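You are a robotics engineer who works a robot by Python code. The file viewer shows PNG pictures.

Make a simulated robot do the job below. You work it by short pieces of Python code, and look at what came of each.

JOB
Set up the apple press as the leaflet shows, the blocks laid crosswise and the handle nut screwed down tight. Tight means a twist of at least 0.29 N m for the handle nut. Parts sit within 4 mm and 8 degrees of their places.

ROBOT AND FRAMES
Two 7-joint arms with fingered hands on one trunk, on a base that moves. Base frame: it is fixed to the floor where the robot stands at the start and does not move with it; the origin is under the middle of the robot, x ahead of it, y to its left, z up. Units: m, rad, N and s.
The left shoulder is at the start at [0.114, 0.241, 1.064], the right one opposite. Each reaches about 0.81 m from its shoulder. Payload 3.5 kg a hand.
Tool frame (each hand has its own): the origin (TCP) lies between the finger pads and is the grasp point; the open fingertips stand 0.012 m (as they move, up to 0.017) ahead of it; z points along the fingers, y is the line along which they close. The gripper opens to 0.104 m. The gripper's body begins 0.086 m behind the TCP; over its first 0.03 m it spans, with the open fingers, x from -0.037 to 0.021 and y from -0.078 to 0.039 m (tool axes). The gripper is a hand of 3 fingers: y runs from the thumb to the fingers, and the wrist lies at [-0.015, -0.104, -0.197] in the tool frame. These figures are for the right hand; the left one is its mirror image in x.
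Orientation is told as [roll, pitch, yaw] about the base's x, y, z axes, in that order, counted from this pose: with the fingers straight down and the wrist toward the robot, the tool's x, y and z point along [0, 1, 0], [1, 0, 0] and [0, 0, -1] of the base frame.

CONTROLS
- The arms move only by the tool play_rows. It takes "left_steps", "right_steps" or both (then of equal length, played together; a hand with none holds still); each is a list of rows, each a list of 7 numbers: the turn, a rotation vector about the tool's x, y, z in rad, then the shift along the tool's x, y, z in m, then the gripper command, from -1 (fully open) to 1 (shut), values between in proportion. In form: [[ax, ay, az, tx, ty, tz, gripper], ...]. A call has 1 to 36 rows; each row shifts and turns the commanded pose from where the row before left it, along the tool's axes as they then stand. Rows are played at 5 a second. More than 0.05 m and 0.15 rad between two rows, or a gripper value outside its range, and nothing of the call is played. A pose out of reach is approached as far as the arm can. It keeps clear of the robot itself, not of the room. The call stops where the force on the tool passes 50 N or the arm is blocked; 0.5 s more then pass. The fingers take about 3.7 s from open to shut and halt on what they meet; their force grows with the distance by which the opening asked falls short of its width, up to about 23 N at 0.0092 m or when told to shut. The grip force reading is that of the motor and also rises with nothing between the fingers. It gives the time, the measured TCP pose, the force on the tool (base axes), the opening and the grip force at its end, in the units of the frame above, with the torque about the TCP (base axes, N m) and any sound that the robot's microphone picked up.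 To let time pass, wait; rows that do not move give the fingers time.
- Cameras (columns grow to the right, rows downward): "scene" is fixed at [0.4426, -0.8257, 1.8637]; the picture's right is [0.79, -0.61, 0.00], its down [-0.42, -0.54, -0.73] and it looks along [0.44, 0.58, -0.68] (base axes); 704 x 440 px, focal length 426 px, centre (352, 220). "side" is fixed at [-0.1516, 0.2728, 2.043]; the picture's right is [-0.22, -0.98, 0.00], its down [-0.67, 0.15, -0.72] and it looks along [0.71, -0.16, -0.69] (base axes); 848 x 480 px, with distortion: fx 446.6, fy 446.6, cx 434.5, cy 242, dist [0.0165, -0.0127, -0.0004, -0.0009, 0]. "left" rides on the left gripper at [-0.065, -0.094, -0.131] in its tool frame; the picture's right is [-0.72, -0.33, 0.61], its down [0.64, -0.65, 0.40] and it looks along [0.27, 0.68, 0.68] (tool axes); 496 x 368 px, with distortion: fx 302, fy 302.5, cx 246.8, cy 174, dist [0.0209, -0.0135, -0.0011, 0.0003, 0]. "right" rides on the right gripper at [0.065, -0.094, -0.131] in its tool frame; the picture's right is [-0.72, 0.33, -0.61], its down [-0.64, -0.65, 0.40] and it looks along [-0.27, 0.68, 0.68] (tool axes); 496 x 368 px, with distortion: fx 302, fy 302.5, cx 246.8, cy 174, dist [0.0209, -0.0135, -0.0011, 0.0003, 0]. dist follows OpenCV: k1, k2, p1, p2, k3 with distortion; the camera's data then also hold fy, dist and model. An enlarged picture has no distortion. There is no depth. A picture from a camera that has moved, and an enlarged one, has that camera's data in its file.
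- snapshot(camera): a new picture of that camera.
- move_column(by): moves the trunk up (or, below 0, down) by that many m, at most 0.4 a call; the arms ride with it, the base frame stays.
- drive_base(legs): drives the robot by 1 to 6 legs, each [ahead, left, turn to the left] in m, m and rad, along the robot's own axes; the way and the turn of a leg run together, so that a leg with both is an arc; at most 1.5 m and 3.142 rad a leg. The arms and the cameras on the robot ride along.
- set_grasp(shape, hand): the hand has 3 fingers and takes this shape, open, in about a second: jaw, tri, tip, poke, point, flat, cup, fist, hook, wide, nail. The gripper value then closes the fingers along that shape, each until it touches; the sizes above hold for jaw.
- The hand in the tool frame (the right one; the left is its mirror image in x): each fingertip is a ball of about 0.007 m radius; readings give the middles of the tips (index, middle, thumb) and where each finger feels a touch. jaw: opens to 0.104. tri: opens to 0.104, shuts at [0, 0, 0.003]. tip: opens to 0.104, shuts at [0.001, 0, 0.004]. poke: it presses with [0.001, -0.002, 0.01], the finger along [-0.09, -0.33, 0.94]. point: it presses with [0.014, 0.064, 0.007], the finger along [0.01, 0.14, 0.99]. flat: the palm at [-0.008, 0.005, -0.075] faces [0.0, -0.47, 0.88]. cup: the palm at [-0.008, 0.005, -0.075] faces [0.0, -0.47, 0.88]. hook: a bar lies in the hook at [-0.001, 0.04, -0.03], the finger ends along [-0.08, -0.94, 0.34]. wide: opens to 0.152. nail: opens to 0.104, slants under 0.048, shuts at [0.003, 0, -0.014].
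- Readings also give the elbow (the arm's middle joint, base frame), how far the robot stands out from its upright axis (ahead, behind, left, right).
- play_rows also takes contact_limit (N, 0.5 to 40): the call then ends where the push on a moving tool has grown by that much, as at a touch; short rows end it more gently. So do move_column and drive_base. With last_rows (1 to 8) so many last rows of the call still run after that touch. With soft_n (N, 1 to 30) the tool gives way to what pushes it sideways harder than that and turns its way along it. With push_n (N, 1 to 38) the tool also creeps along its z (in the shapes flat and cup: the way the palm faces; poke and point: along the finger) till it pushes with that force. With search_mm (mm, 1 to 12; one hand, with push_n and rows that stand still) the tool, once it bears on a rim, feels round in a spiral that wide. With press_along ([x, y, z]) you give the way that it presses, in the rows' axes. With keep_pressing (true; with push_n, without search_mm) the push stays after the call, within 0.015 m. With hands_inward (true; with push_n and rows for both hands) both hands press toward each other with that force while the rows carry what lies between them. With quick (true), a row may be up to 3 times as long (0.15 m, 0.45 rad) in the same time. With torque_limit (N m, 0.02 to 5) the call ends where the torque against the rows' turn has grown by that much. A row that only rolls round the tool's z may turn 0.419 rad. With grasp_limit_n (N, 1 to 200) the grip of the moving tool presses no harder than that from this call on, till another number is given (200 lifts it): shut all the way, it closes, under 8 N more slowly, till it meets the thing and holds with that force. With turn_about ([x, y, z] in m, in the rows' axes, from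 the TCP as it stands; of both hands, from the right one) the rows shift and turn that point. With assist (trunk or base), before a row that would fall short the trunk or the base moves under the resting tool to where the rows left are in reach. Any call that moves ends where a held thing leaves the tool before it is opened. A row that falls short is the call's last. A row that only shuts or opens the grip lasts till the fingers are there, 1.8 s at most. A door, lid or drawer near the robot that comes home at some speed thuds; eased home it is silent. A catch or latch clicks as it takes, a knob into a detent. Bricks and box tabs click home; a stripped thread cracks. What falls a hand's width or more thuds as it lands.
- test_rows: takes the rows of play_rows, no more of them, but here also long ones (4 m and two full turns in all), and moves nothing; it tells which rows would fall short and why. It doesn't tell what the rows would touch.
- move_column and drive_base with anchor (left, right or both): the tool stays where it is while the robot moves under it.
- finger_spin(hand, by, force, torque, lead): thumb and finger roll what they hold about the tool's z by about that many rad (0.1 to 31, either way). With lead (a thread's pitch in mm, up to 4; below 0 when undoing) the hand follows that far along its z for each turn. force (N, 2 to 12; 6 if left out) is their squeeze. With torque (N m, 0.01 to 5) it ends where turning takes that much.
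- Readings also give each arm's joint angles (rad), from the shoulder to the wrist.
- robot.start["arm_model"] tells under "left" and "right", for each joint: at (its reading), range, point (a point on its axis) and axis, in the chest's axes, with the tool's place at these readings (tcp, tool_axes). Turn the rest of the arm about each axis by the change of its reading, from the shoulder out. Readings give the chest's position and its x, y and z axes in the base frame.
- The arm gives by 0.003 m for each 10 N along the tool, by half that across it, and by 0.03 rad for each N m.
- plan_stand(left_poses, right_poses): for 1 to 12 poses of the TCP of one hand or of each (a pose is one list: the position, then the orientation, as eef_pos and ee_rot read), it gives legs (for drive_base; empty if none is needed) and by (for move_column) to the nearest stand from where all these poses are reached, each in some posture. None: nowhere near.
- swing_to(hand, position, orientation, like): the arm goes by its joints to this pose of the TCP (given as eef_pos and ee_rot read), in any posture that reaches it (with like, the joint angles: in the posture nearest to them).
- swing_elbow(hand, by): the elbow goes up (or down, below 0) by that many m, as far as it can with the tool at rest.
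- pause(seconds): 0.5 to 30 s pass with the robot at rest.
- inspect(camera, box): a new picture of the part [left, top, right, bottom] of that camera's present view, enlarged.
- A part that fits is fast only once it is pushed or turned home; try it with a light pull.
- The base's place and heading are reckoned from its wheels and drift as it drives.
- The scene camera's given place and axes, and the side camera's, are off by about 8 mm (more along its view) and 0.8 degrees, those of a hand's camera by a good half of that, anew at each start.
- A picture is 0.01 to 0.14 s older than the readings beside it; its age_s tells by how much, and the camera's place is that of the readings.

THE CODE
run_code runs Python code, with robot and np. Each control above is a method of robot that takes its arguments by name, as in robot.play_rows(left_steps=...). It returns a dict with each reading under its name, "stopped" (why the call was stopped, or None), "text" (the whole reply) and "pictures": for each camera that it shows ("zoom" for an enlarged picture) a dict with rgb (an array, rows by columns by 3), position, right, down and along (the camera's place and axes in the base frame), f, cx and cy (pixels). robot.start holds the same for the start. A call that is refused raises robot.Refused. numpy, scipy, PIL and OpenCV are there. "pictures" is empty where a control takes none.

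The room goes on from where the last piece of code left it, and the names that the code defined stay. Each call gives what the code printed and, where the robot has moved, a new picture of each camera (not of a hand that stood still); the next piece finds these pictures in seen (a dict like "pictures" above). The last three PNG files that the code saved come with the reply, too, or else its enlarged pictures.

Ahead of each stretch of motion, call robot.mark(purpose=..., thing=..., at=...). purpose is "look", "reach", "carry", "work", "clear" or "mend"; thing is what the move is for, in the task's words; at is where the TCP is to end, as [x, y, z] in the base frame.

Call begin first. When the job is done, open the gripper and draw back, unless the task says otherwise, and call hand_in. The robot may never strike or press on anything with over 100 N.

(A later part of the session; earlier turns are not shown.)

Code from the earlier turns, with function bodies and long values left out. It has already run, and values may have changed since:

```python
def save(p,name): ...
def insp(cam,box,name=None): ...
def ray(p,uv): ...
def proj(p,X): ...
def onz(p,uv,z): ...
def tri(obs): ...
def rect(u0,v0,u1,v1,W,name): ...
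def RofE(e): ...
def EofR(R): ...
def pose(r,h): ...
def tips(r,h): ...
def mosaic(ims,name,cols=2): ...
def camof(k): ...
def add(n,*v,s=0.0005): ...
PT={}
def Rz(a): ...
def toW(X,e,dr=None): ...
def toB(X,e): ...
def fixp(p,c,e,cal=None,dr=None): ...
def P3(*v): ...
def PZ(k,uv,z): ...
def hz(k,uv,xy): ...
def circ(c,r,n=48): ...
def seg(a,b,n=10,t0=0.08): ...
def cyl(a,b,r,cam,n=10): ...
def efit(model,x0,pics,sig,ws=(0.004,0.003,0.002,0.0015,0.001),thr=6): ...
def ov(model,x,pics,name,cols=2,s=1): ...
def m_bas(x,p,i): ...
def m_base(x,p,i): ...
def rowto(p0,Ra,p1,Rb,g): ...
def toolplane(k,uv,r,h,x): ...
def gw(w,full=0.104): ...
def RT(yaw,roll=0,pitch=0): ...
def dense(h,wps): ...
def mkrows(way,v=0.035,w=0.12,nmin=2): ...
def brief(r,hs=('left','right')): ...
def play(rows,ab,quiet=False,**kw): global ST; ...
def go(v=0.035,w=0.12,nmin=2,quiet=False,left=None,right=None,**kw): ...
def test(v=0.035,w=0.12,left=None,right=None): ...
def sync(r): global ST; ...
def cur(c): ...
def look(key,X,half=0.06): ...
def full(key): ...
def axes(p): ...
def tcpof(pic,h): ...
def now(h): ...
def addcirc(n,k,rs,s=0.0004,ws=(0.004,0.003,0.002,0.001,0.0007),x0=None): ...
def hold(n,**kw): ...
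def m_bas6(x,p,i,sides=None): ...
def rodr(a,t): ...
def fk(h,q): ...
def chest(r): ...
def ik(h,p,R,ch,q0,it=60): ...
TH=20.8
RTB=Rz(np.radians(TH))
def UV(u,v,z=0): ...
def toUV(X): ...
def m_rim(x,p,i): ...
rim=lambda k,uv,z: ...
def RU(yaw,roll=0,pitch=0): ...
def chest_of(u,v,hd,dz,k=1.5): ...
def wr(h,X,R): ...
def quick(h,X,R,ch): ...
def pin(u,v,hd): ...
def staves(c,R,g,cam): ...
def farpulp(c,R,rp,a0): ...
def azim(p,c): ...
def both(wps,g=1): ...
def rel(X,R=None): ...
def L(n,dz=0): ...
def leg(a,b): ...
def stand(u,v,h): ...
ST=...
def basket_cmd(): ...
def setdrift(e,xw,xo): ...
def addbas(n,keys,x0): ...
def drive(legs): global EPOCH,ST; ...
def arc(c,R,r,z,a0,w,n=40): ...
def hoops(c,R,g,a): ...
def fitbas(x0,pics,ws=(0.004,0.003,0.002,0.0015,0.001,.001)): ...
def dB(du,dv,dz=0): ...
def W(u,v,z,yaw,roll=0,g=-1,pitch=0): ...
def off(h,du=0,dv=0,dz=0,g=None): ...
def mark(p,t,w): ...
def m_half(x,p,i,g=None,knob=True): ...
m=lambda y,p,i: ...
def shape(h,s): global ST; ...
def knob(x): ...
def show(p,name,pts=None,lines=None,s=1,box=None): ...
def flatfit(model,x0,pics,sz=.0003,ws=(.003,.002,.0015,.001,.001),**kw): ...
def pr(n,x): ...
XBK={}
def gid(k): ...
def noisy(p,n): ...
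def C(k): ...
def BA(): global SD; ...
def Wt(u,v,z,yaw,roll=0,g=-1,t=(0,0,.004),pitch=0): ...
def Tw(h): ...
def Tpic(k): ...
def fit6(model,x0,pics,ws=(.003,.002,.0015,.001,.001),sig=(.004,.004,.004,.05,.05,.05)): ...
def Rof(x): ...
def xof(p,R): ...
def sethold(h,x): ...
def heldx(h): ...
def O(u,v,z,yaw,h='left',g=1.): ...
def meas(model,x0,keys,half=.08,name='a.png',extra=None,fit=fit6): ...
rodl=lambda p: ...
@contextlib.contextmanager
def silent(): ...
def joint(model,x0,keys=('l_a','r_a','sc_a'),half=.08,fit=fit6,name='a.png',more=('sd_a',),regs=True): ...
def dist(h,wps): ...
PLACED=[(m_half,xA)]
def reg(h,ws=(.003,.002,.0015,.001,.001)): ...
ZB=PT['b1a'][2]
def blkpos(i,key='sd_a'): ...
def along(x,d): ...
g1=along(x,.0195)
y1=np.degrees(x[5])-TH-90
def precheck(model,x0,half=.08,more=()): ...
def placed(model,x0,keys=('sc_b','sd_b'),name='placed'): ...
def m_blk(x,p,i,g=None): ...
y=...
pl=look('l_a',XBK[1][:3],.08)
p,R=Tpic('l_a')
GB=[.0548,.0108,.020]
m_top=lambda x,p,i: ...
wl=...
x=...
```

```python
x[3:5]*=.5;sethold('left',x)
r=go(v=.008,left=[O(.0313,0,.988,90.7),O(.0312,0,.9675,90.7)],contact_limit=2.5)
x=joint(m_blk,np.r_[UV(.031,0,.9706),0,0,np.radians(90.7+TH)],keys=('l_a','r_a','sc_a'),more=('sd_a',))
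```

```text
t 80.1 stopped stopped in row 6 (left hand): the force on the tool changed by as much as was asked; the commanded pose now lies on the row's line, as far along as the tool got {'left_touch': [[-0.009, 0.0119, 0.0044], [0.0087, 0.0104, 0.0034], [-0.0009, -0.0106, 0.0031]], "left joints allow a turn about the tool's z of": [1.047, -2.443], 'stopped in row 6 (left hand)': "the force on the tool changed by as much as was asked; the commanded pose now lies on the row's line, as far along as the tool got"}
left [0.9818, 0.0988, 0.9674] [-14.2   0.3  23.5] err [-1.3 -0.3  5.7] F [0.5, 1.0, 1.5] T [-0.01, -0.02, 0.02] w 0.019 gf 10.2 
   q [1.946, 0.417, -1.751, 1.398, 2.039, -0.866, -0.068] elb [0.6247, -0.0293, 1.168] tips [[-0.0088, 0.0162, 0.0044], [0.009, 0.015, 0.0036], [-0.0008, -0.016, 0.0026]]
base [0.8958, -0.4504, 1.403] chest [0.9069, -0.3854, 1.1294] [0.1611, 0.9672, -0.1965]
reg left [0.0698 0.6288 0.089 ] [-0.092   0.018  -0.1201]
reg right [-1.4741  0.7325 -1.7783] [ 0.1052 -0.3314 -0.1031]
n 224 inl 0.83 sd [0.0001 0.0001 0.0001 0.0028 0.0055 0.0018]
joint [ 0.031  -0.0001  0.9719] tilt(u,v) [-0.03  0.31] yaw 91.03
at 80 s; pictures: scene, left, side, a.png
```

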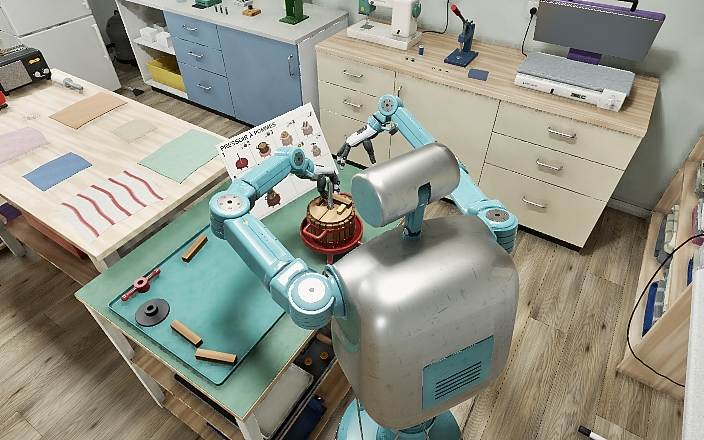

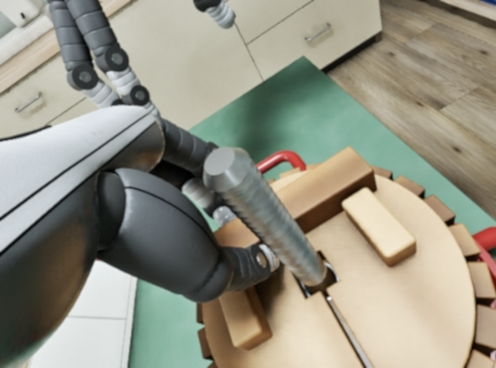

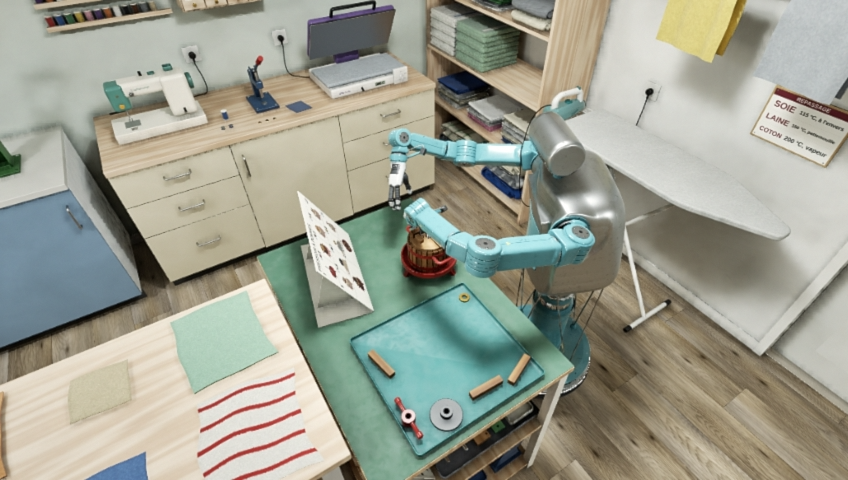

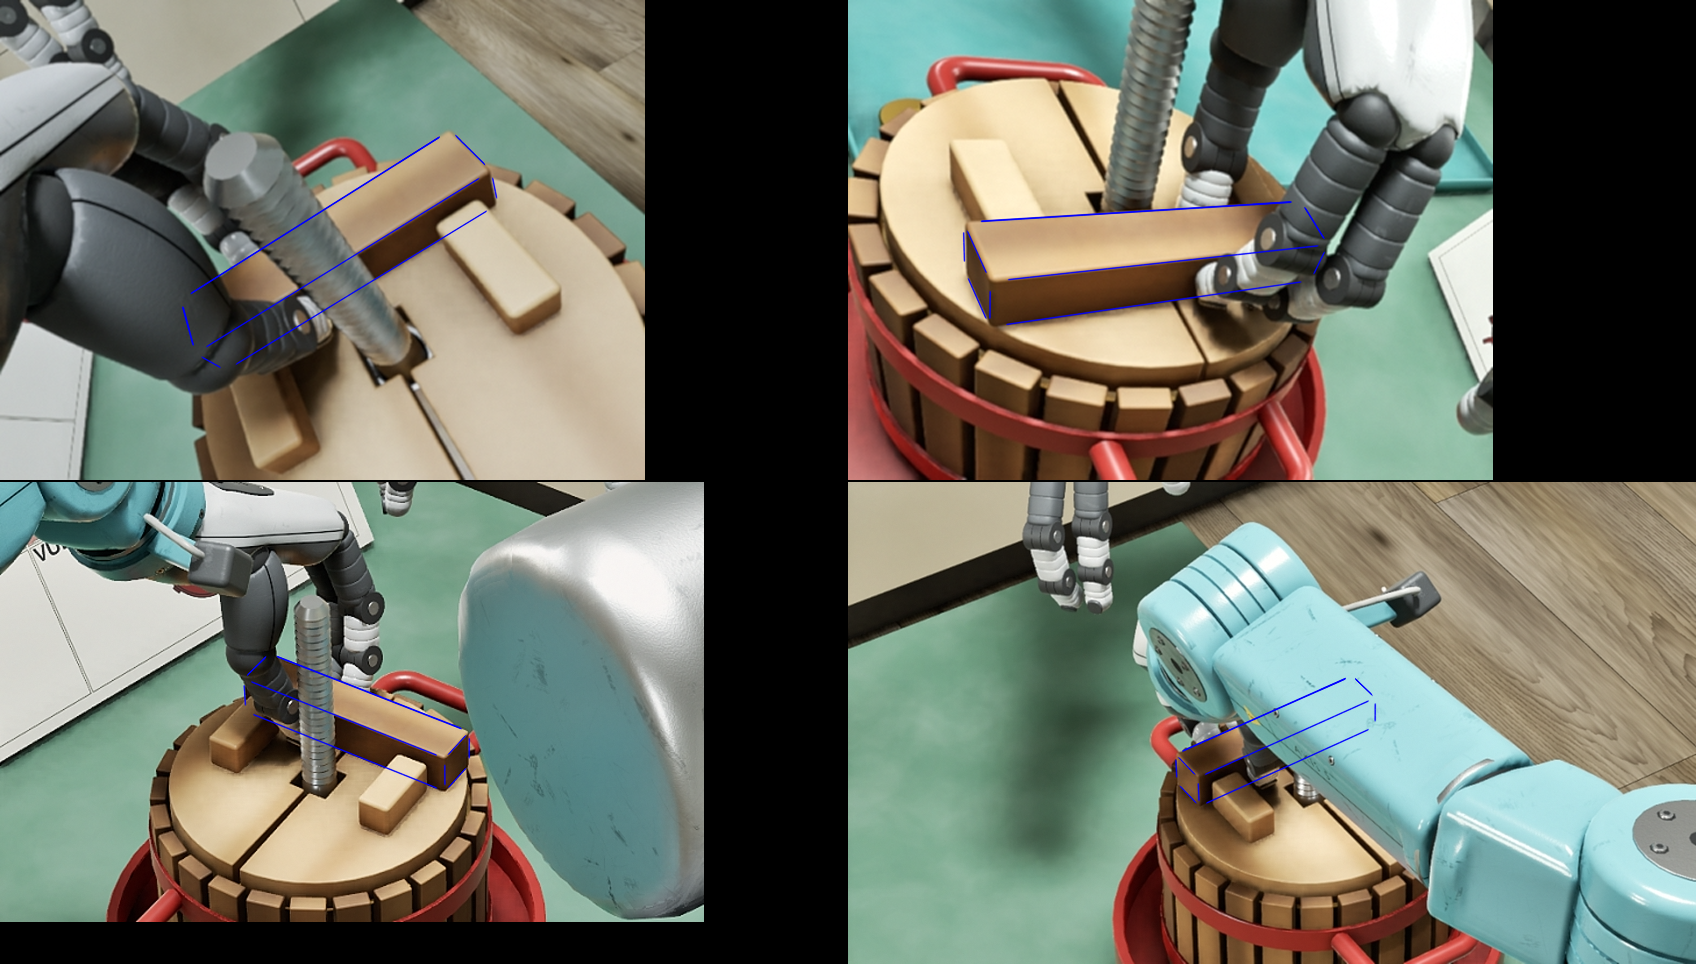

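```python
GB[2]=.021
x=blkpos(3);g3=along(x,0);y3=np.degrees(x[5])-TH
mark('clear','block',off('left',0,.02,.04));hold(1,left=gw(.031),quiet=True)
wl=[off('left',0,.003,.024),W(.015,.055,1.005,3,-14,gw(.04)),W(-.1,.095,1.0,18,-14,gw(.06)),W(-.33,.13,.935,55,-14,gw(.085)),Wt(g3[0]+.02,g3[1],.872,y3-3,-14,-1),Wt(g3[0],g3[1],.852,y3,-14,-1)]
print(dist('left',wl))
if test(left=wl):
    mark('reach','block',Wt(g3[0],g3[1],.813,y3,-14));r=go(left=wl)
    shape('left','wide')
    x1=placed(m_blk,np.r_[UV(.031,0,.972),0,0,np.radians(91+TH)])
    xs,xl=precheck(m_top,XBK[3],more=('sc_b','sd_b'))
```

```text
n 102 inl 0.96 sd [0.0002 0.0001 0.0003 0.0017]
b3 [-0.5276  0.1357  0.8237] tilt(u,v) [0. 0.] yaw 87.19
[0.483 0.491 0.488 0.469 0.45  0.433 0.416 0.399 0.382 0.366 0.352 0.34  0.331 0.326 0.322 0.32  0.32  0.324 0.331 0.337 0.34 ]
21 rows: every row is in reach
left fingertips at the last pose, as now bent (base frame): [[0.426, 0.008, 0.852], [0.409, 0.004, 0.847], [0.434, -0.037, 0.85]]
t 85.9 stopped None {"left joints allow a turn about the tool's z of": [3.142, -2.443]}
left [0.4231, -0.0152, 0.8535] [-14.3   0.1 110.7] err [-0.8  2.1 -2.4] F [-0.7, -0.9, -0.9] T [0.01, 0.03, -0.02] w 0.1038 gf 0.0 
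   q [2.128, 2.173, -2.04, 2.091, 1.162, -0.853, 0.642] elb [0.3927, -0.4154, 1.0614] tips [[-0.0086, 0.0581, 0.0033], [0.0075, 0.0582, 0.0038], [0.0002, -0.0584, 0.002]]
base [0.8958, -0.4504, 1.403] chest [0.9061, -0.3835, 1.1279] [0.1611, 0.967, -0.1974]
wide [[-0.0067, 0.0809, -0.0138], [0.0102, 0.0822, -0.0129], [-0.0009, -0.0825, -0.0135]] 0.1514
n 184 inl 0.88 sd [0.0001 0.0001 0.0001 0.0021]
placed [ 0.0309 -0.0002  0.9722] tilt(u,v) [0. 0.] yaw 91.16
n 30 inl 0.87 sd [0.0002 0.0002 0.0003 0.0031]
n 44 inl 0.82 sd [0.0002 0.0002 0.0005 0.003 ]
side [-0.5275  0.1358  0.8237] tilt(u,v) [0. 0.] yaw 86.98
left [-0.5286  0.1347  0.8247] tilt(u,v) [0. 0.] yaw 88.85
tcp read [-0.5302  0.1369  0.8547] cmd [-0.5286  0.1357  0.8559] obj in tool [ 0.0058 -0.0022  0.0295]
at 87 s; pictures: scene, left, side, a.png
```

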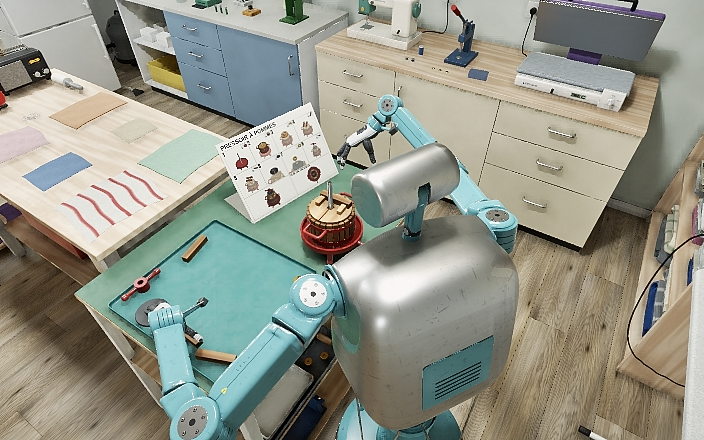

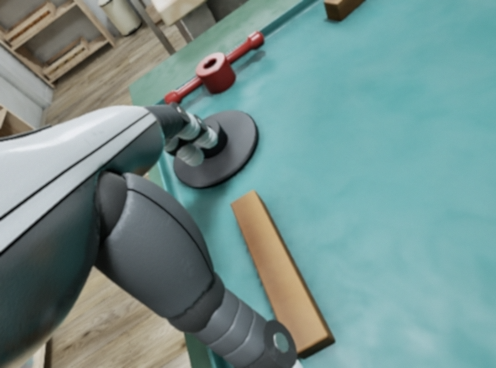

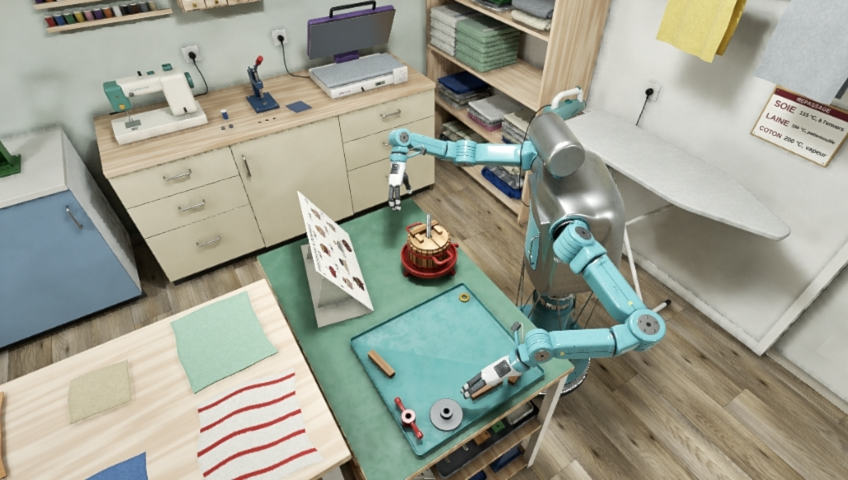

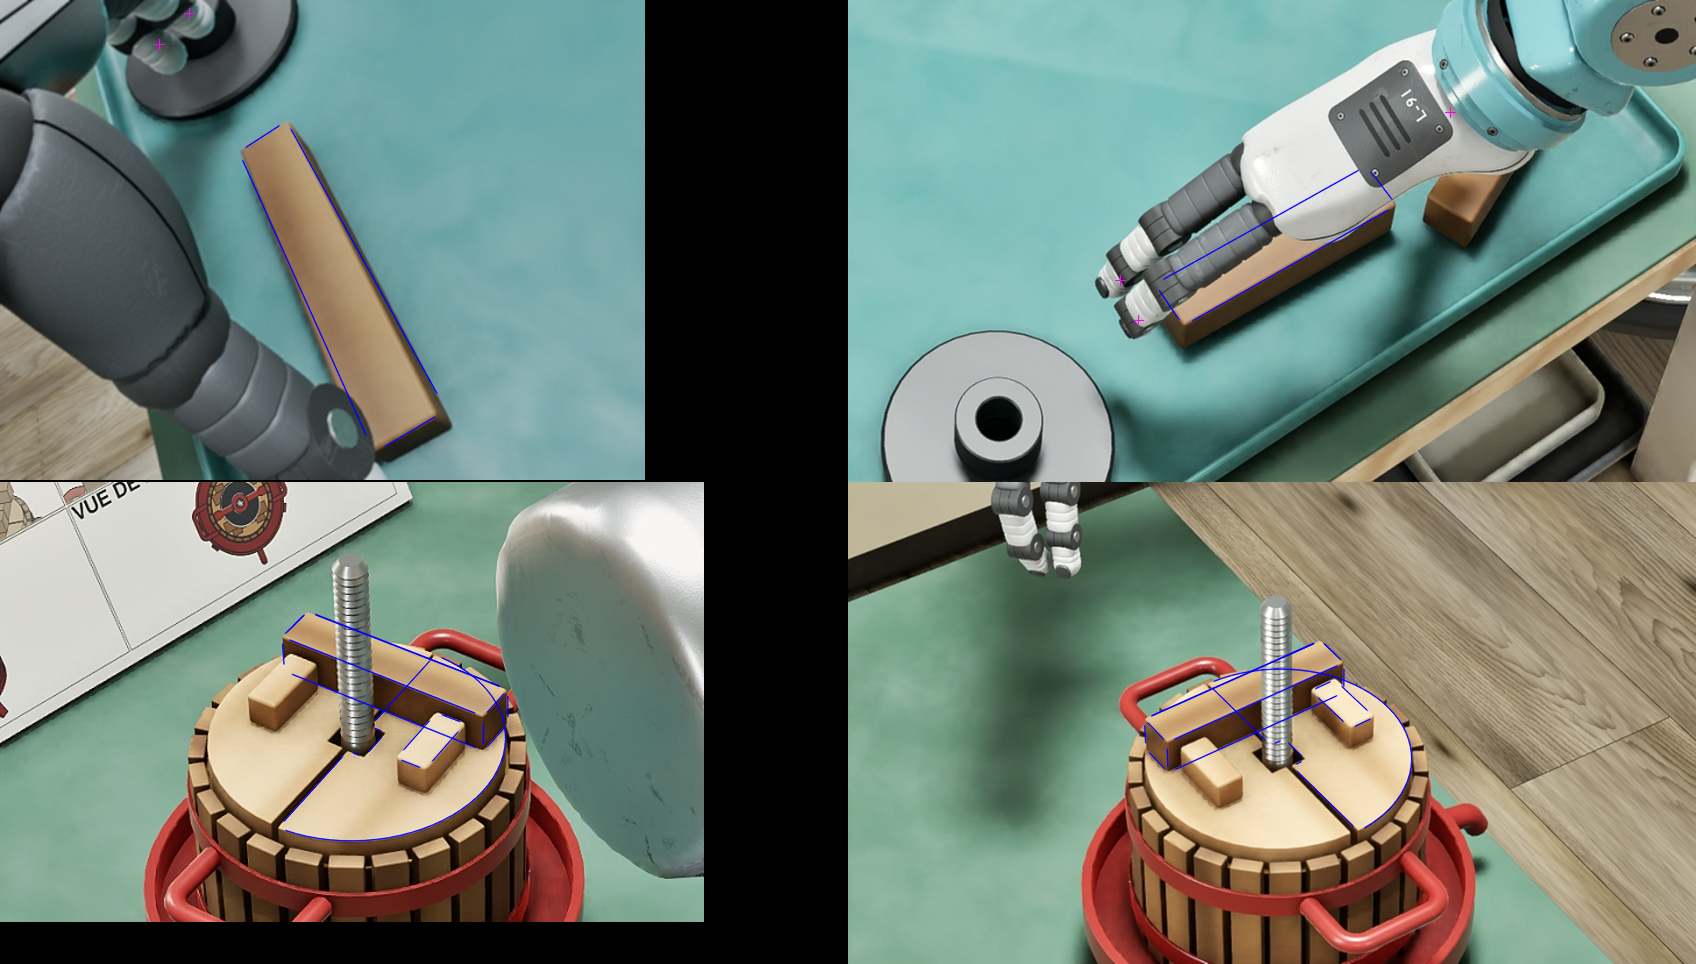

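```python
r=go(v=.006,nmin=4,left=[off('left',.0025,0,-.02,gw(.124,.152))])
```

```text
t 88.5 stopped None {"left joints allow a turn about the tool's z of": [3.142, -2.443]}
left [0.4277, -0.0144, 0.8344] [-14.3   0.  110.5] err [ 1.5  1.9 -1.5] F [-0.3, 0.1, -0.1] T [0.02, 0.03, 0.0] w 0.1275 gf 0.1 
   q [2.129, 2.159, -2.115, 2.077, 1.107, -0.792, 0.677] elb [0.3894, -0.4118, 1.0577] tips [[-0.0057, 0.0693, -0.0038], [0.0109, 0.0688, -0.0024], [-0.0004, -0.0706, -0.0051]]
base [0.8958, -0.4504, 1.403] chest [0.9062, -0.3836, 1.1279] [0.1611, 0.967, -0.1974]
at 88 s; pictures: scene, left, side
```

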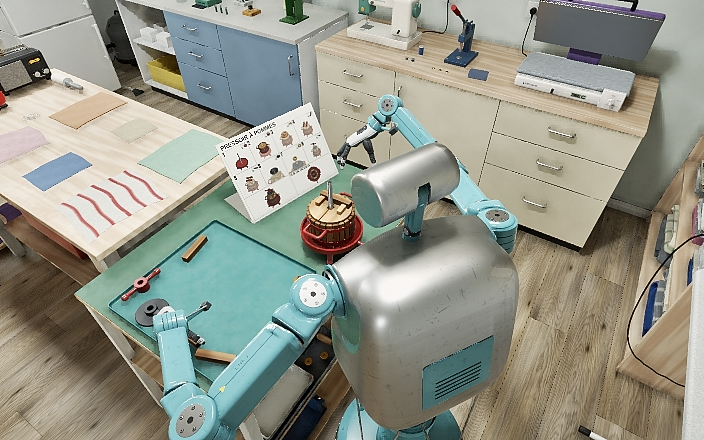

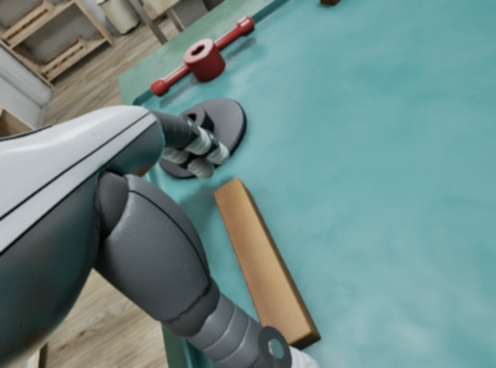

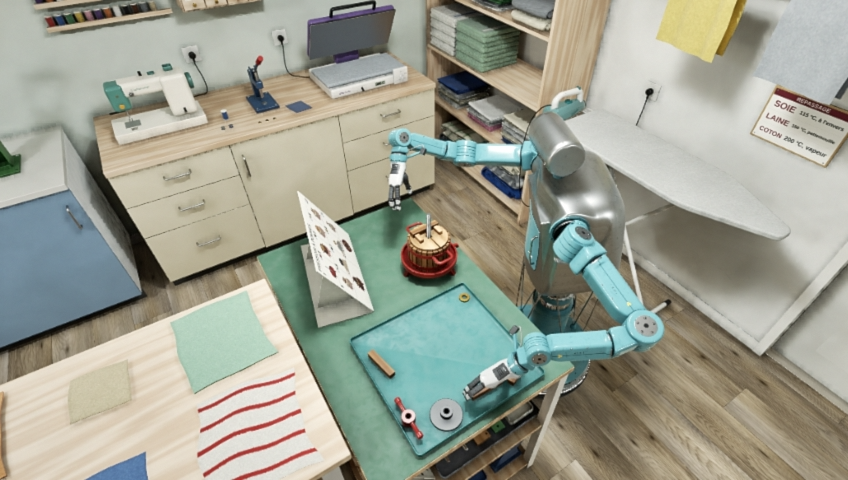

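```python
r=go(v=.008,left=[off('left',0,-.001,-.0188,gw(.121,.152))],quiet=True)
r=hold(1,left=1.0,grasp_limit_n=9)
xs,xl=precheck(m_top,XBK[3])
```

```text
t 91.9 stopped None {'left_mean force': [-0.53, 0.29, 4.43], 'left_touch': [[-0.0066, 0.0533, -0.0064], [0.0129, 0.0564, 0.0071], [-0.0011, -0.0571, -0.009]], 'right_mean force': [0.0, 0.22, -0.04], "left joints allow a turn about the tool's z of": [3.142, -2.618]}
left [0.4277, -0.0154, 0.8176] [-14.4  -0.9 110.5] err [1.1 1.9 0.5] F [0.4, -1.4, 6.8] T [0.19, 0.11, 0.03] w 0.1073 gf 9.0 
   q [2.162, 2.168, -2.192, 2.058, 1.054, -0.744, 0.682] elb [0.3916, -0.414, 1.0528] tips [[-0.0063, 0.0606, 0.0019], [0.0113, 0.0581, 0.003], [-0.0008, -0.063, -0.0004]]
base [0.8958, -0.4504, 1.403] chest [0.9072, -0.3849, 1.1299] [0.161, 0.9673, -0.1959]
n 25 inl 0.6 sd [0.0002 0.0003 0.0003 0.005 ]
n 42 inl 0.9 sd [0.0003 0.0004 0.0006 0.0028]
side [-0.5282  0.1339  0.8237] tilt(u,v) [0. 0.] yaw 88.75
left [-0.5278  0.1368  0.8249] tilt(u,v) [0. 0.] yaw 86.18
tcp read [-0.5259  0.1369  0.8183] cmd [-0.5261  0.1347  0.8171] obj in tool [ 0.0002 -0.     -0.0069]
at 92 s; pictures: scene, left, side, a.png
```

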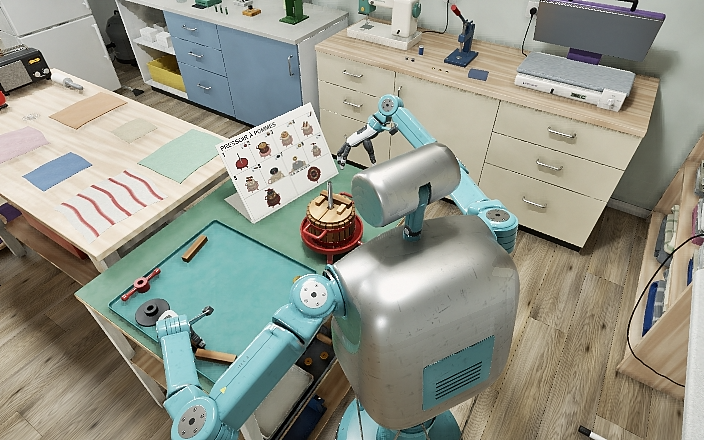

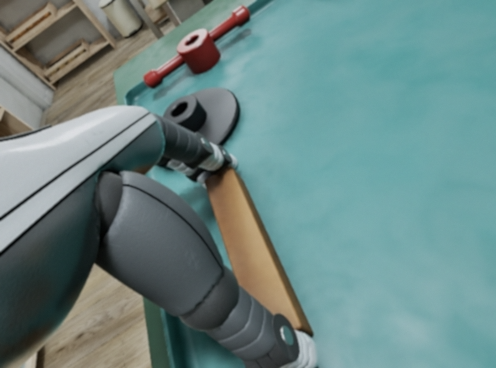

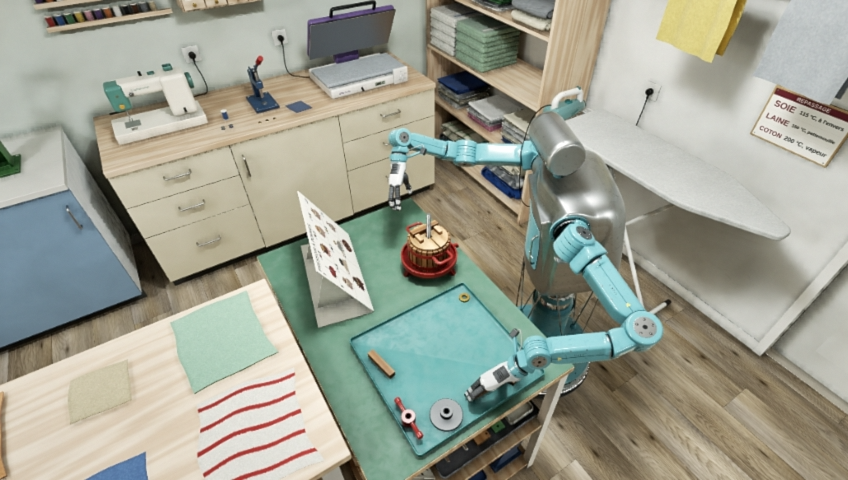

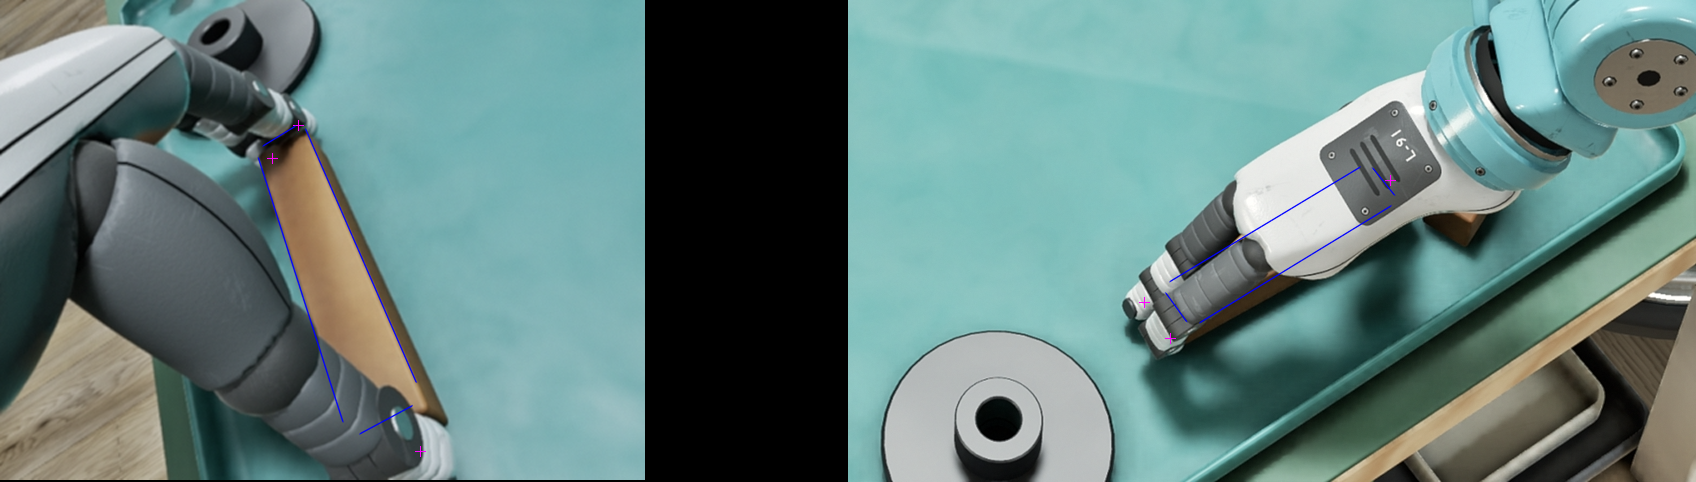

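```python
sethold('left',XBK[3]);mark('carry','block',O(-.031,0,.972,91))
r=go(v=.012,left=[off('left',.002,.002,.028)])
x0=heldx('left');pl=look('l_a',x0[:3],.08);pc=look('sc_a',x0[:3],.08);ps=look('sd_a',x0[:3],.08)
mosaic([show(p,None,None,m_top(x0,p,0)) for p in(pl,pc,ps)],'a.png')
```

```text
t 93.2 stopped None {'left_touch': [[-0.0062, 0.0531, -0.0065], [0.0107, 0.0525, 0.0038], [-0.0004, -0.0566, -0.0078]], "left joints allow a turn about the tool's z of": [3.142, -2.443]}
left [0.4288, -0.0127, 0.8422] [-14.3   0.1 110.6] err [ 1.2  1.9 -2.9] F [0.1, -0.4, -0.4] T [0.0, 0.04, -0.01] w 0.107 gf 9.3 
   q [2.131, 2.155, -2.091, 2.093, 1.11, -0.822, 0.686] elb [0.3917, -0.4114, 1.0599] tips [[-0.0068, 0.0606, 0.0013], [0.011, 0.0585, 0.0036], [-0.0004, -0.0635, 0.0001]]
base [0.8958, -0.4504, 1.403] chest [0.9068, -0.3843, 1.1298] [0.1611, 0.9672, -0.1964]
at 93 s; pictures: scene, left, side, a.png
```

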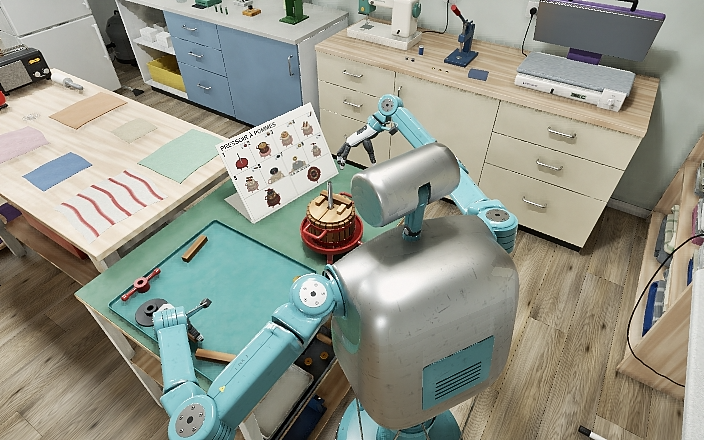

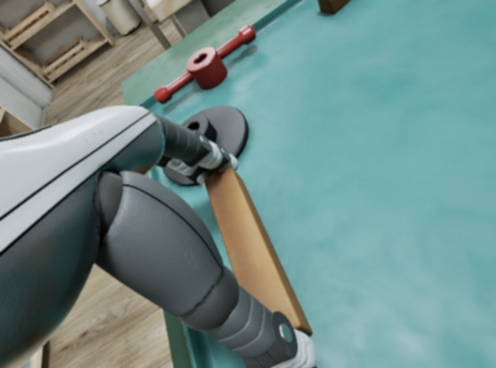

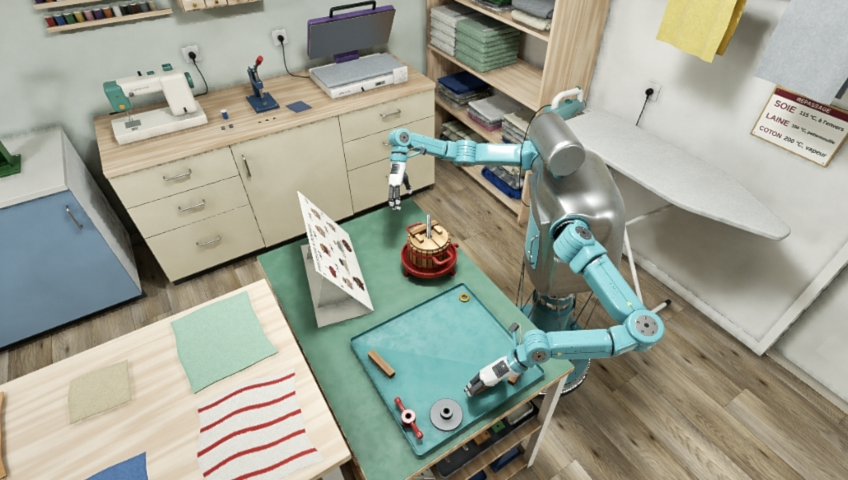

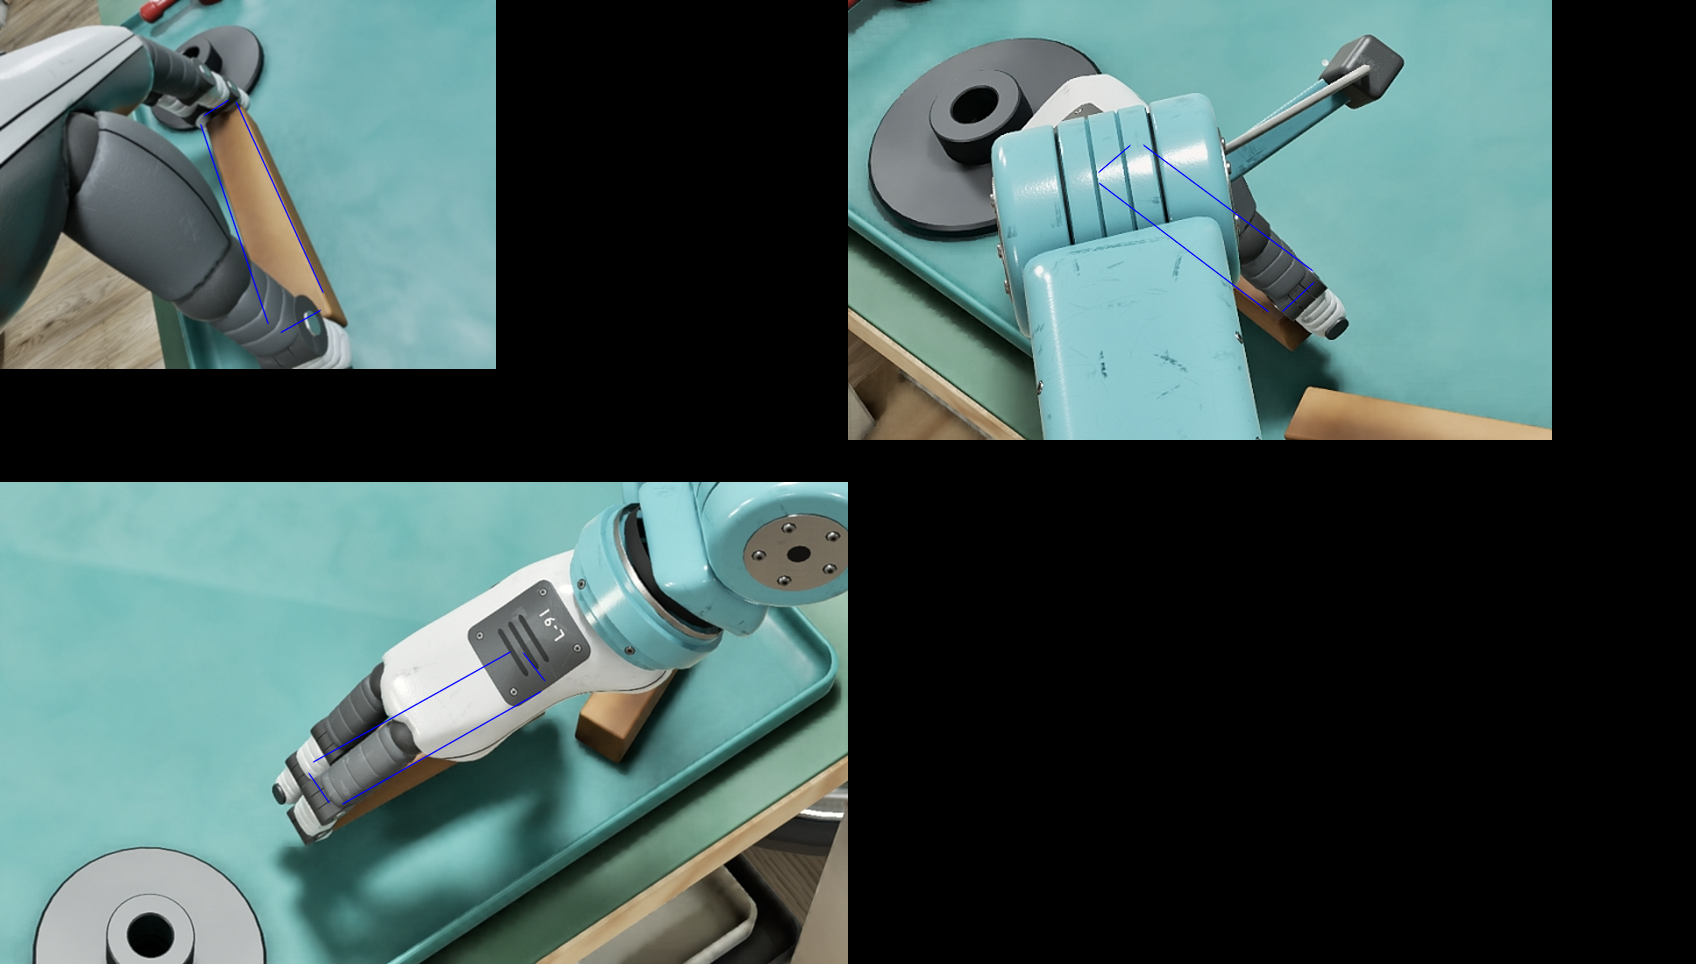

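```python
wl=[O(-.36,.15,.925,88),O(-.18,.095,.992,90),O(-.07,.018,1.004,91),O(-.035,0,1.0,91)]
print(dist('left',wl))
if test(left=wl):
    r=go(left=wl)
    x=joint(m_blk,heldx('left')-[0,0,.003,0,0,0],keys=('l_a','r_a','sd_a'),more=('sc_a',))
```

```text
[0.336 0.327 0.318 0.31  0.302 0.295 0.288 0.285 0.285 0.288 0.295 0.303 0.31  0.317 0.327 0.343 0.356 0.363]
18 rows: every row is in reach
left fingertips at the last pose, as now bent (base frame): [[0.914, 0.113, 0.992], [0.901, 0.104, 0.986], [0.96, -0.002, 0.992]]
t 97.3 stopped None {'left_touch': [[-0.0073, 0.0531, -0.0063], [0.0115, 0.0536, 0.0042], [-0.0001, -0.0572, -0.0076]], "left joints allow a turn about the tool's z of": [1.396, -1.745]}
left [0.933, 0.0562, 0.9916] [-14.3  -0.2 114.2] err [ 0.7  0.6 -1.7] F [0.0, -0.2, -0.7] T [-0.01, -0.04, -0.02] w 0.1093 gf 9.0 
   q [2.238, 0.319, -1.874, 2.005, 1.265, -1.499, 2.363] elb [0.648, -0.0532, 1.2534] tips [[-0.0068, 0.0606, 0.0013], [0.011, 0.0585, 0.0036], [0.0005, -0.0627, -0.0009]]
base [0.8958, -0.4504, 1.403] chest [0.9064, -0.3851, 1.13] [0.1612, 0.9673, -0.1957]
reg left [ 0.7035  1.7739 -1.0909] [-0.2737  0.2138  0.0986]
reg right [-1.1554  0.5531 -1.5398] [ 0.1895 -0.1074 -0.109 ]
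n 261 inl 0.74 sd [0.0001 0.0001 0.0001 0.0035 0.0068 0.0017]
joint [-0.0357 -0.0004  0.9974] tilt(u,v) [-0.58 -0.33] yaw 89.97
at 97 s; pictures: scene, left, side, a.png
```

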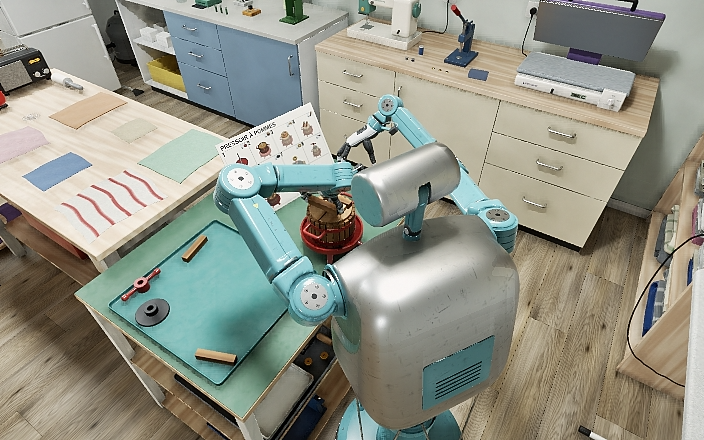

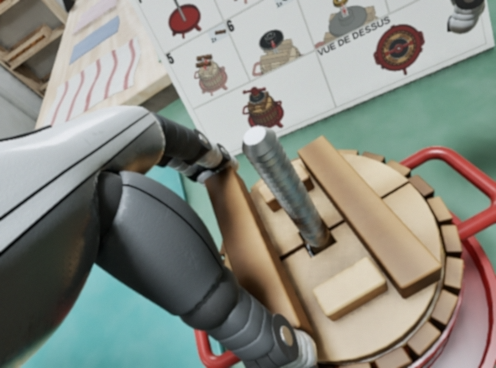

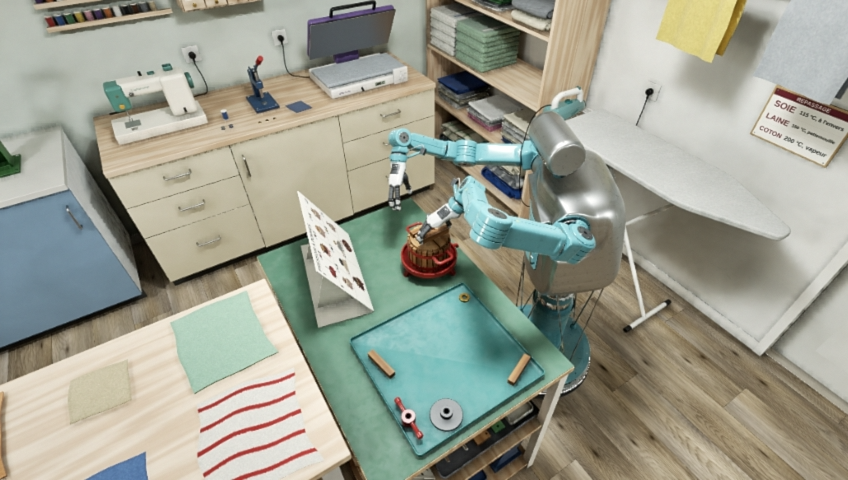

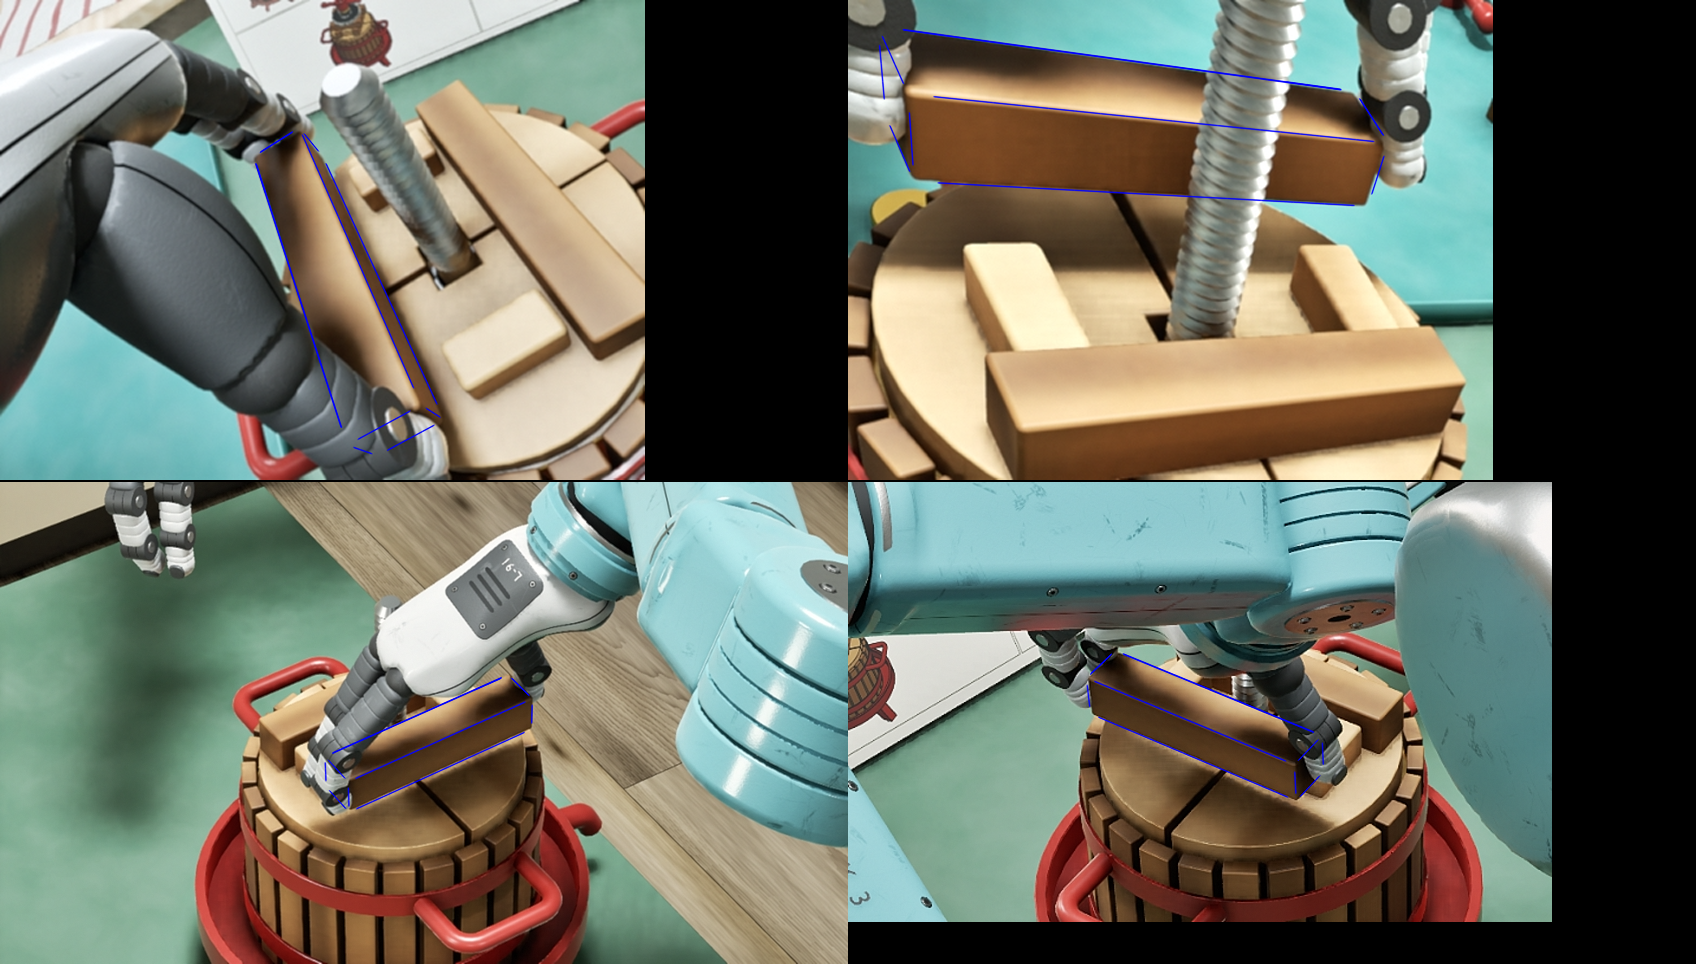

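```python
x=fit6(m_blk,x,[C(k) for k in('l_a','r_a','sd_a','sc_a')],ws=(.0015,.001));pr('all',x)
x[3:5]*=.5;sethold('left',x)
r=go(v=.008,left=[O(-.032,0,.992,90.8),O(-.0319,0,.9695,90.8)],contact_limit=2.5)
x=joint(m_blk,np.r_[UV(-.032,0,.9722),0,0,np.radians(90.8+TH)],keys=('l_a','r_a','sc_a','sd_a'),more=())
```

```text
n 352 inl 0.78 sd [0.0001 0.0001 0.0001 0.0028 0.0059 0.0014]
all [-0.0358 -0.0007  0.9974] tilt(u,v) [-0.75 -0.56] yaw 90.06
t 99.4 stopped stopped in row 6 (left hand): the force on the tool changed by as much as was asked; the commanded pose now lies on the row's line, as far along as the tool got {'left_touch': [[-0.0068, 0.053, -0.0066], [0.0097, 0.0531, 0.0042], [0.0005, -0.0571, -0.0087]], "left joints allow a turn about the tool's z of": [1.745, -1.047], 'stopped in row 6 (left hand)': "the force on the tool changed by as much as was asked; the commanded pose now lies on the row's line, as far along as the tool got"}
left [0.9367, 0.0595, 0.9659] [-14.   -0.9 115.2] err [1.1 1.6 0.5] F [-0.6, 0.2, -0.5] T [0.07, 0.01, -0.04] w 0.1098 gf 8.9 
   q [2.185, 0.283, -1.908, 1.991, 1.21, -1.499, 2.414] elb [0.6594, -0.0456, 1.2388] tips [[-0.0069, 0.059, 0.0018], [0.0106, 0.0583, 0.0041], [0.0005, -0.0627, -0.0009]]
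base [0.8958, -0.4504, 1.403] chest [0.9066, -0.3853, 1.13] [0.1612, 0.9674, -0.1955]
reg left [1.8962 2.7038 0.8224] [-0.0223  0.0142 -0.0739]
reg right [-1.6257  0.6989 -1.8166] [ 0.1596 -0.1437 -0.1021]
n 336 inl 0.77 sd [0.0001 0.0001 0.0001 0.0027 0.0053 0.0015]
joint [-0.031  -0.0004  0.972 ] tilt(u,v) [-0.36 -0.14] yaw 90.35
at 99 s; pictures: scene, left, side, a.png
```

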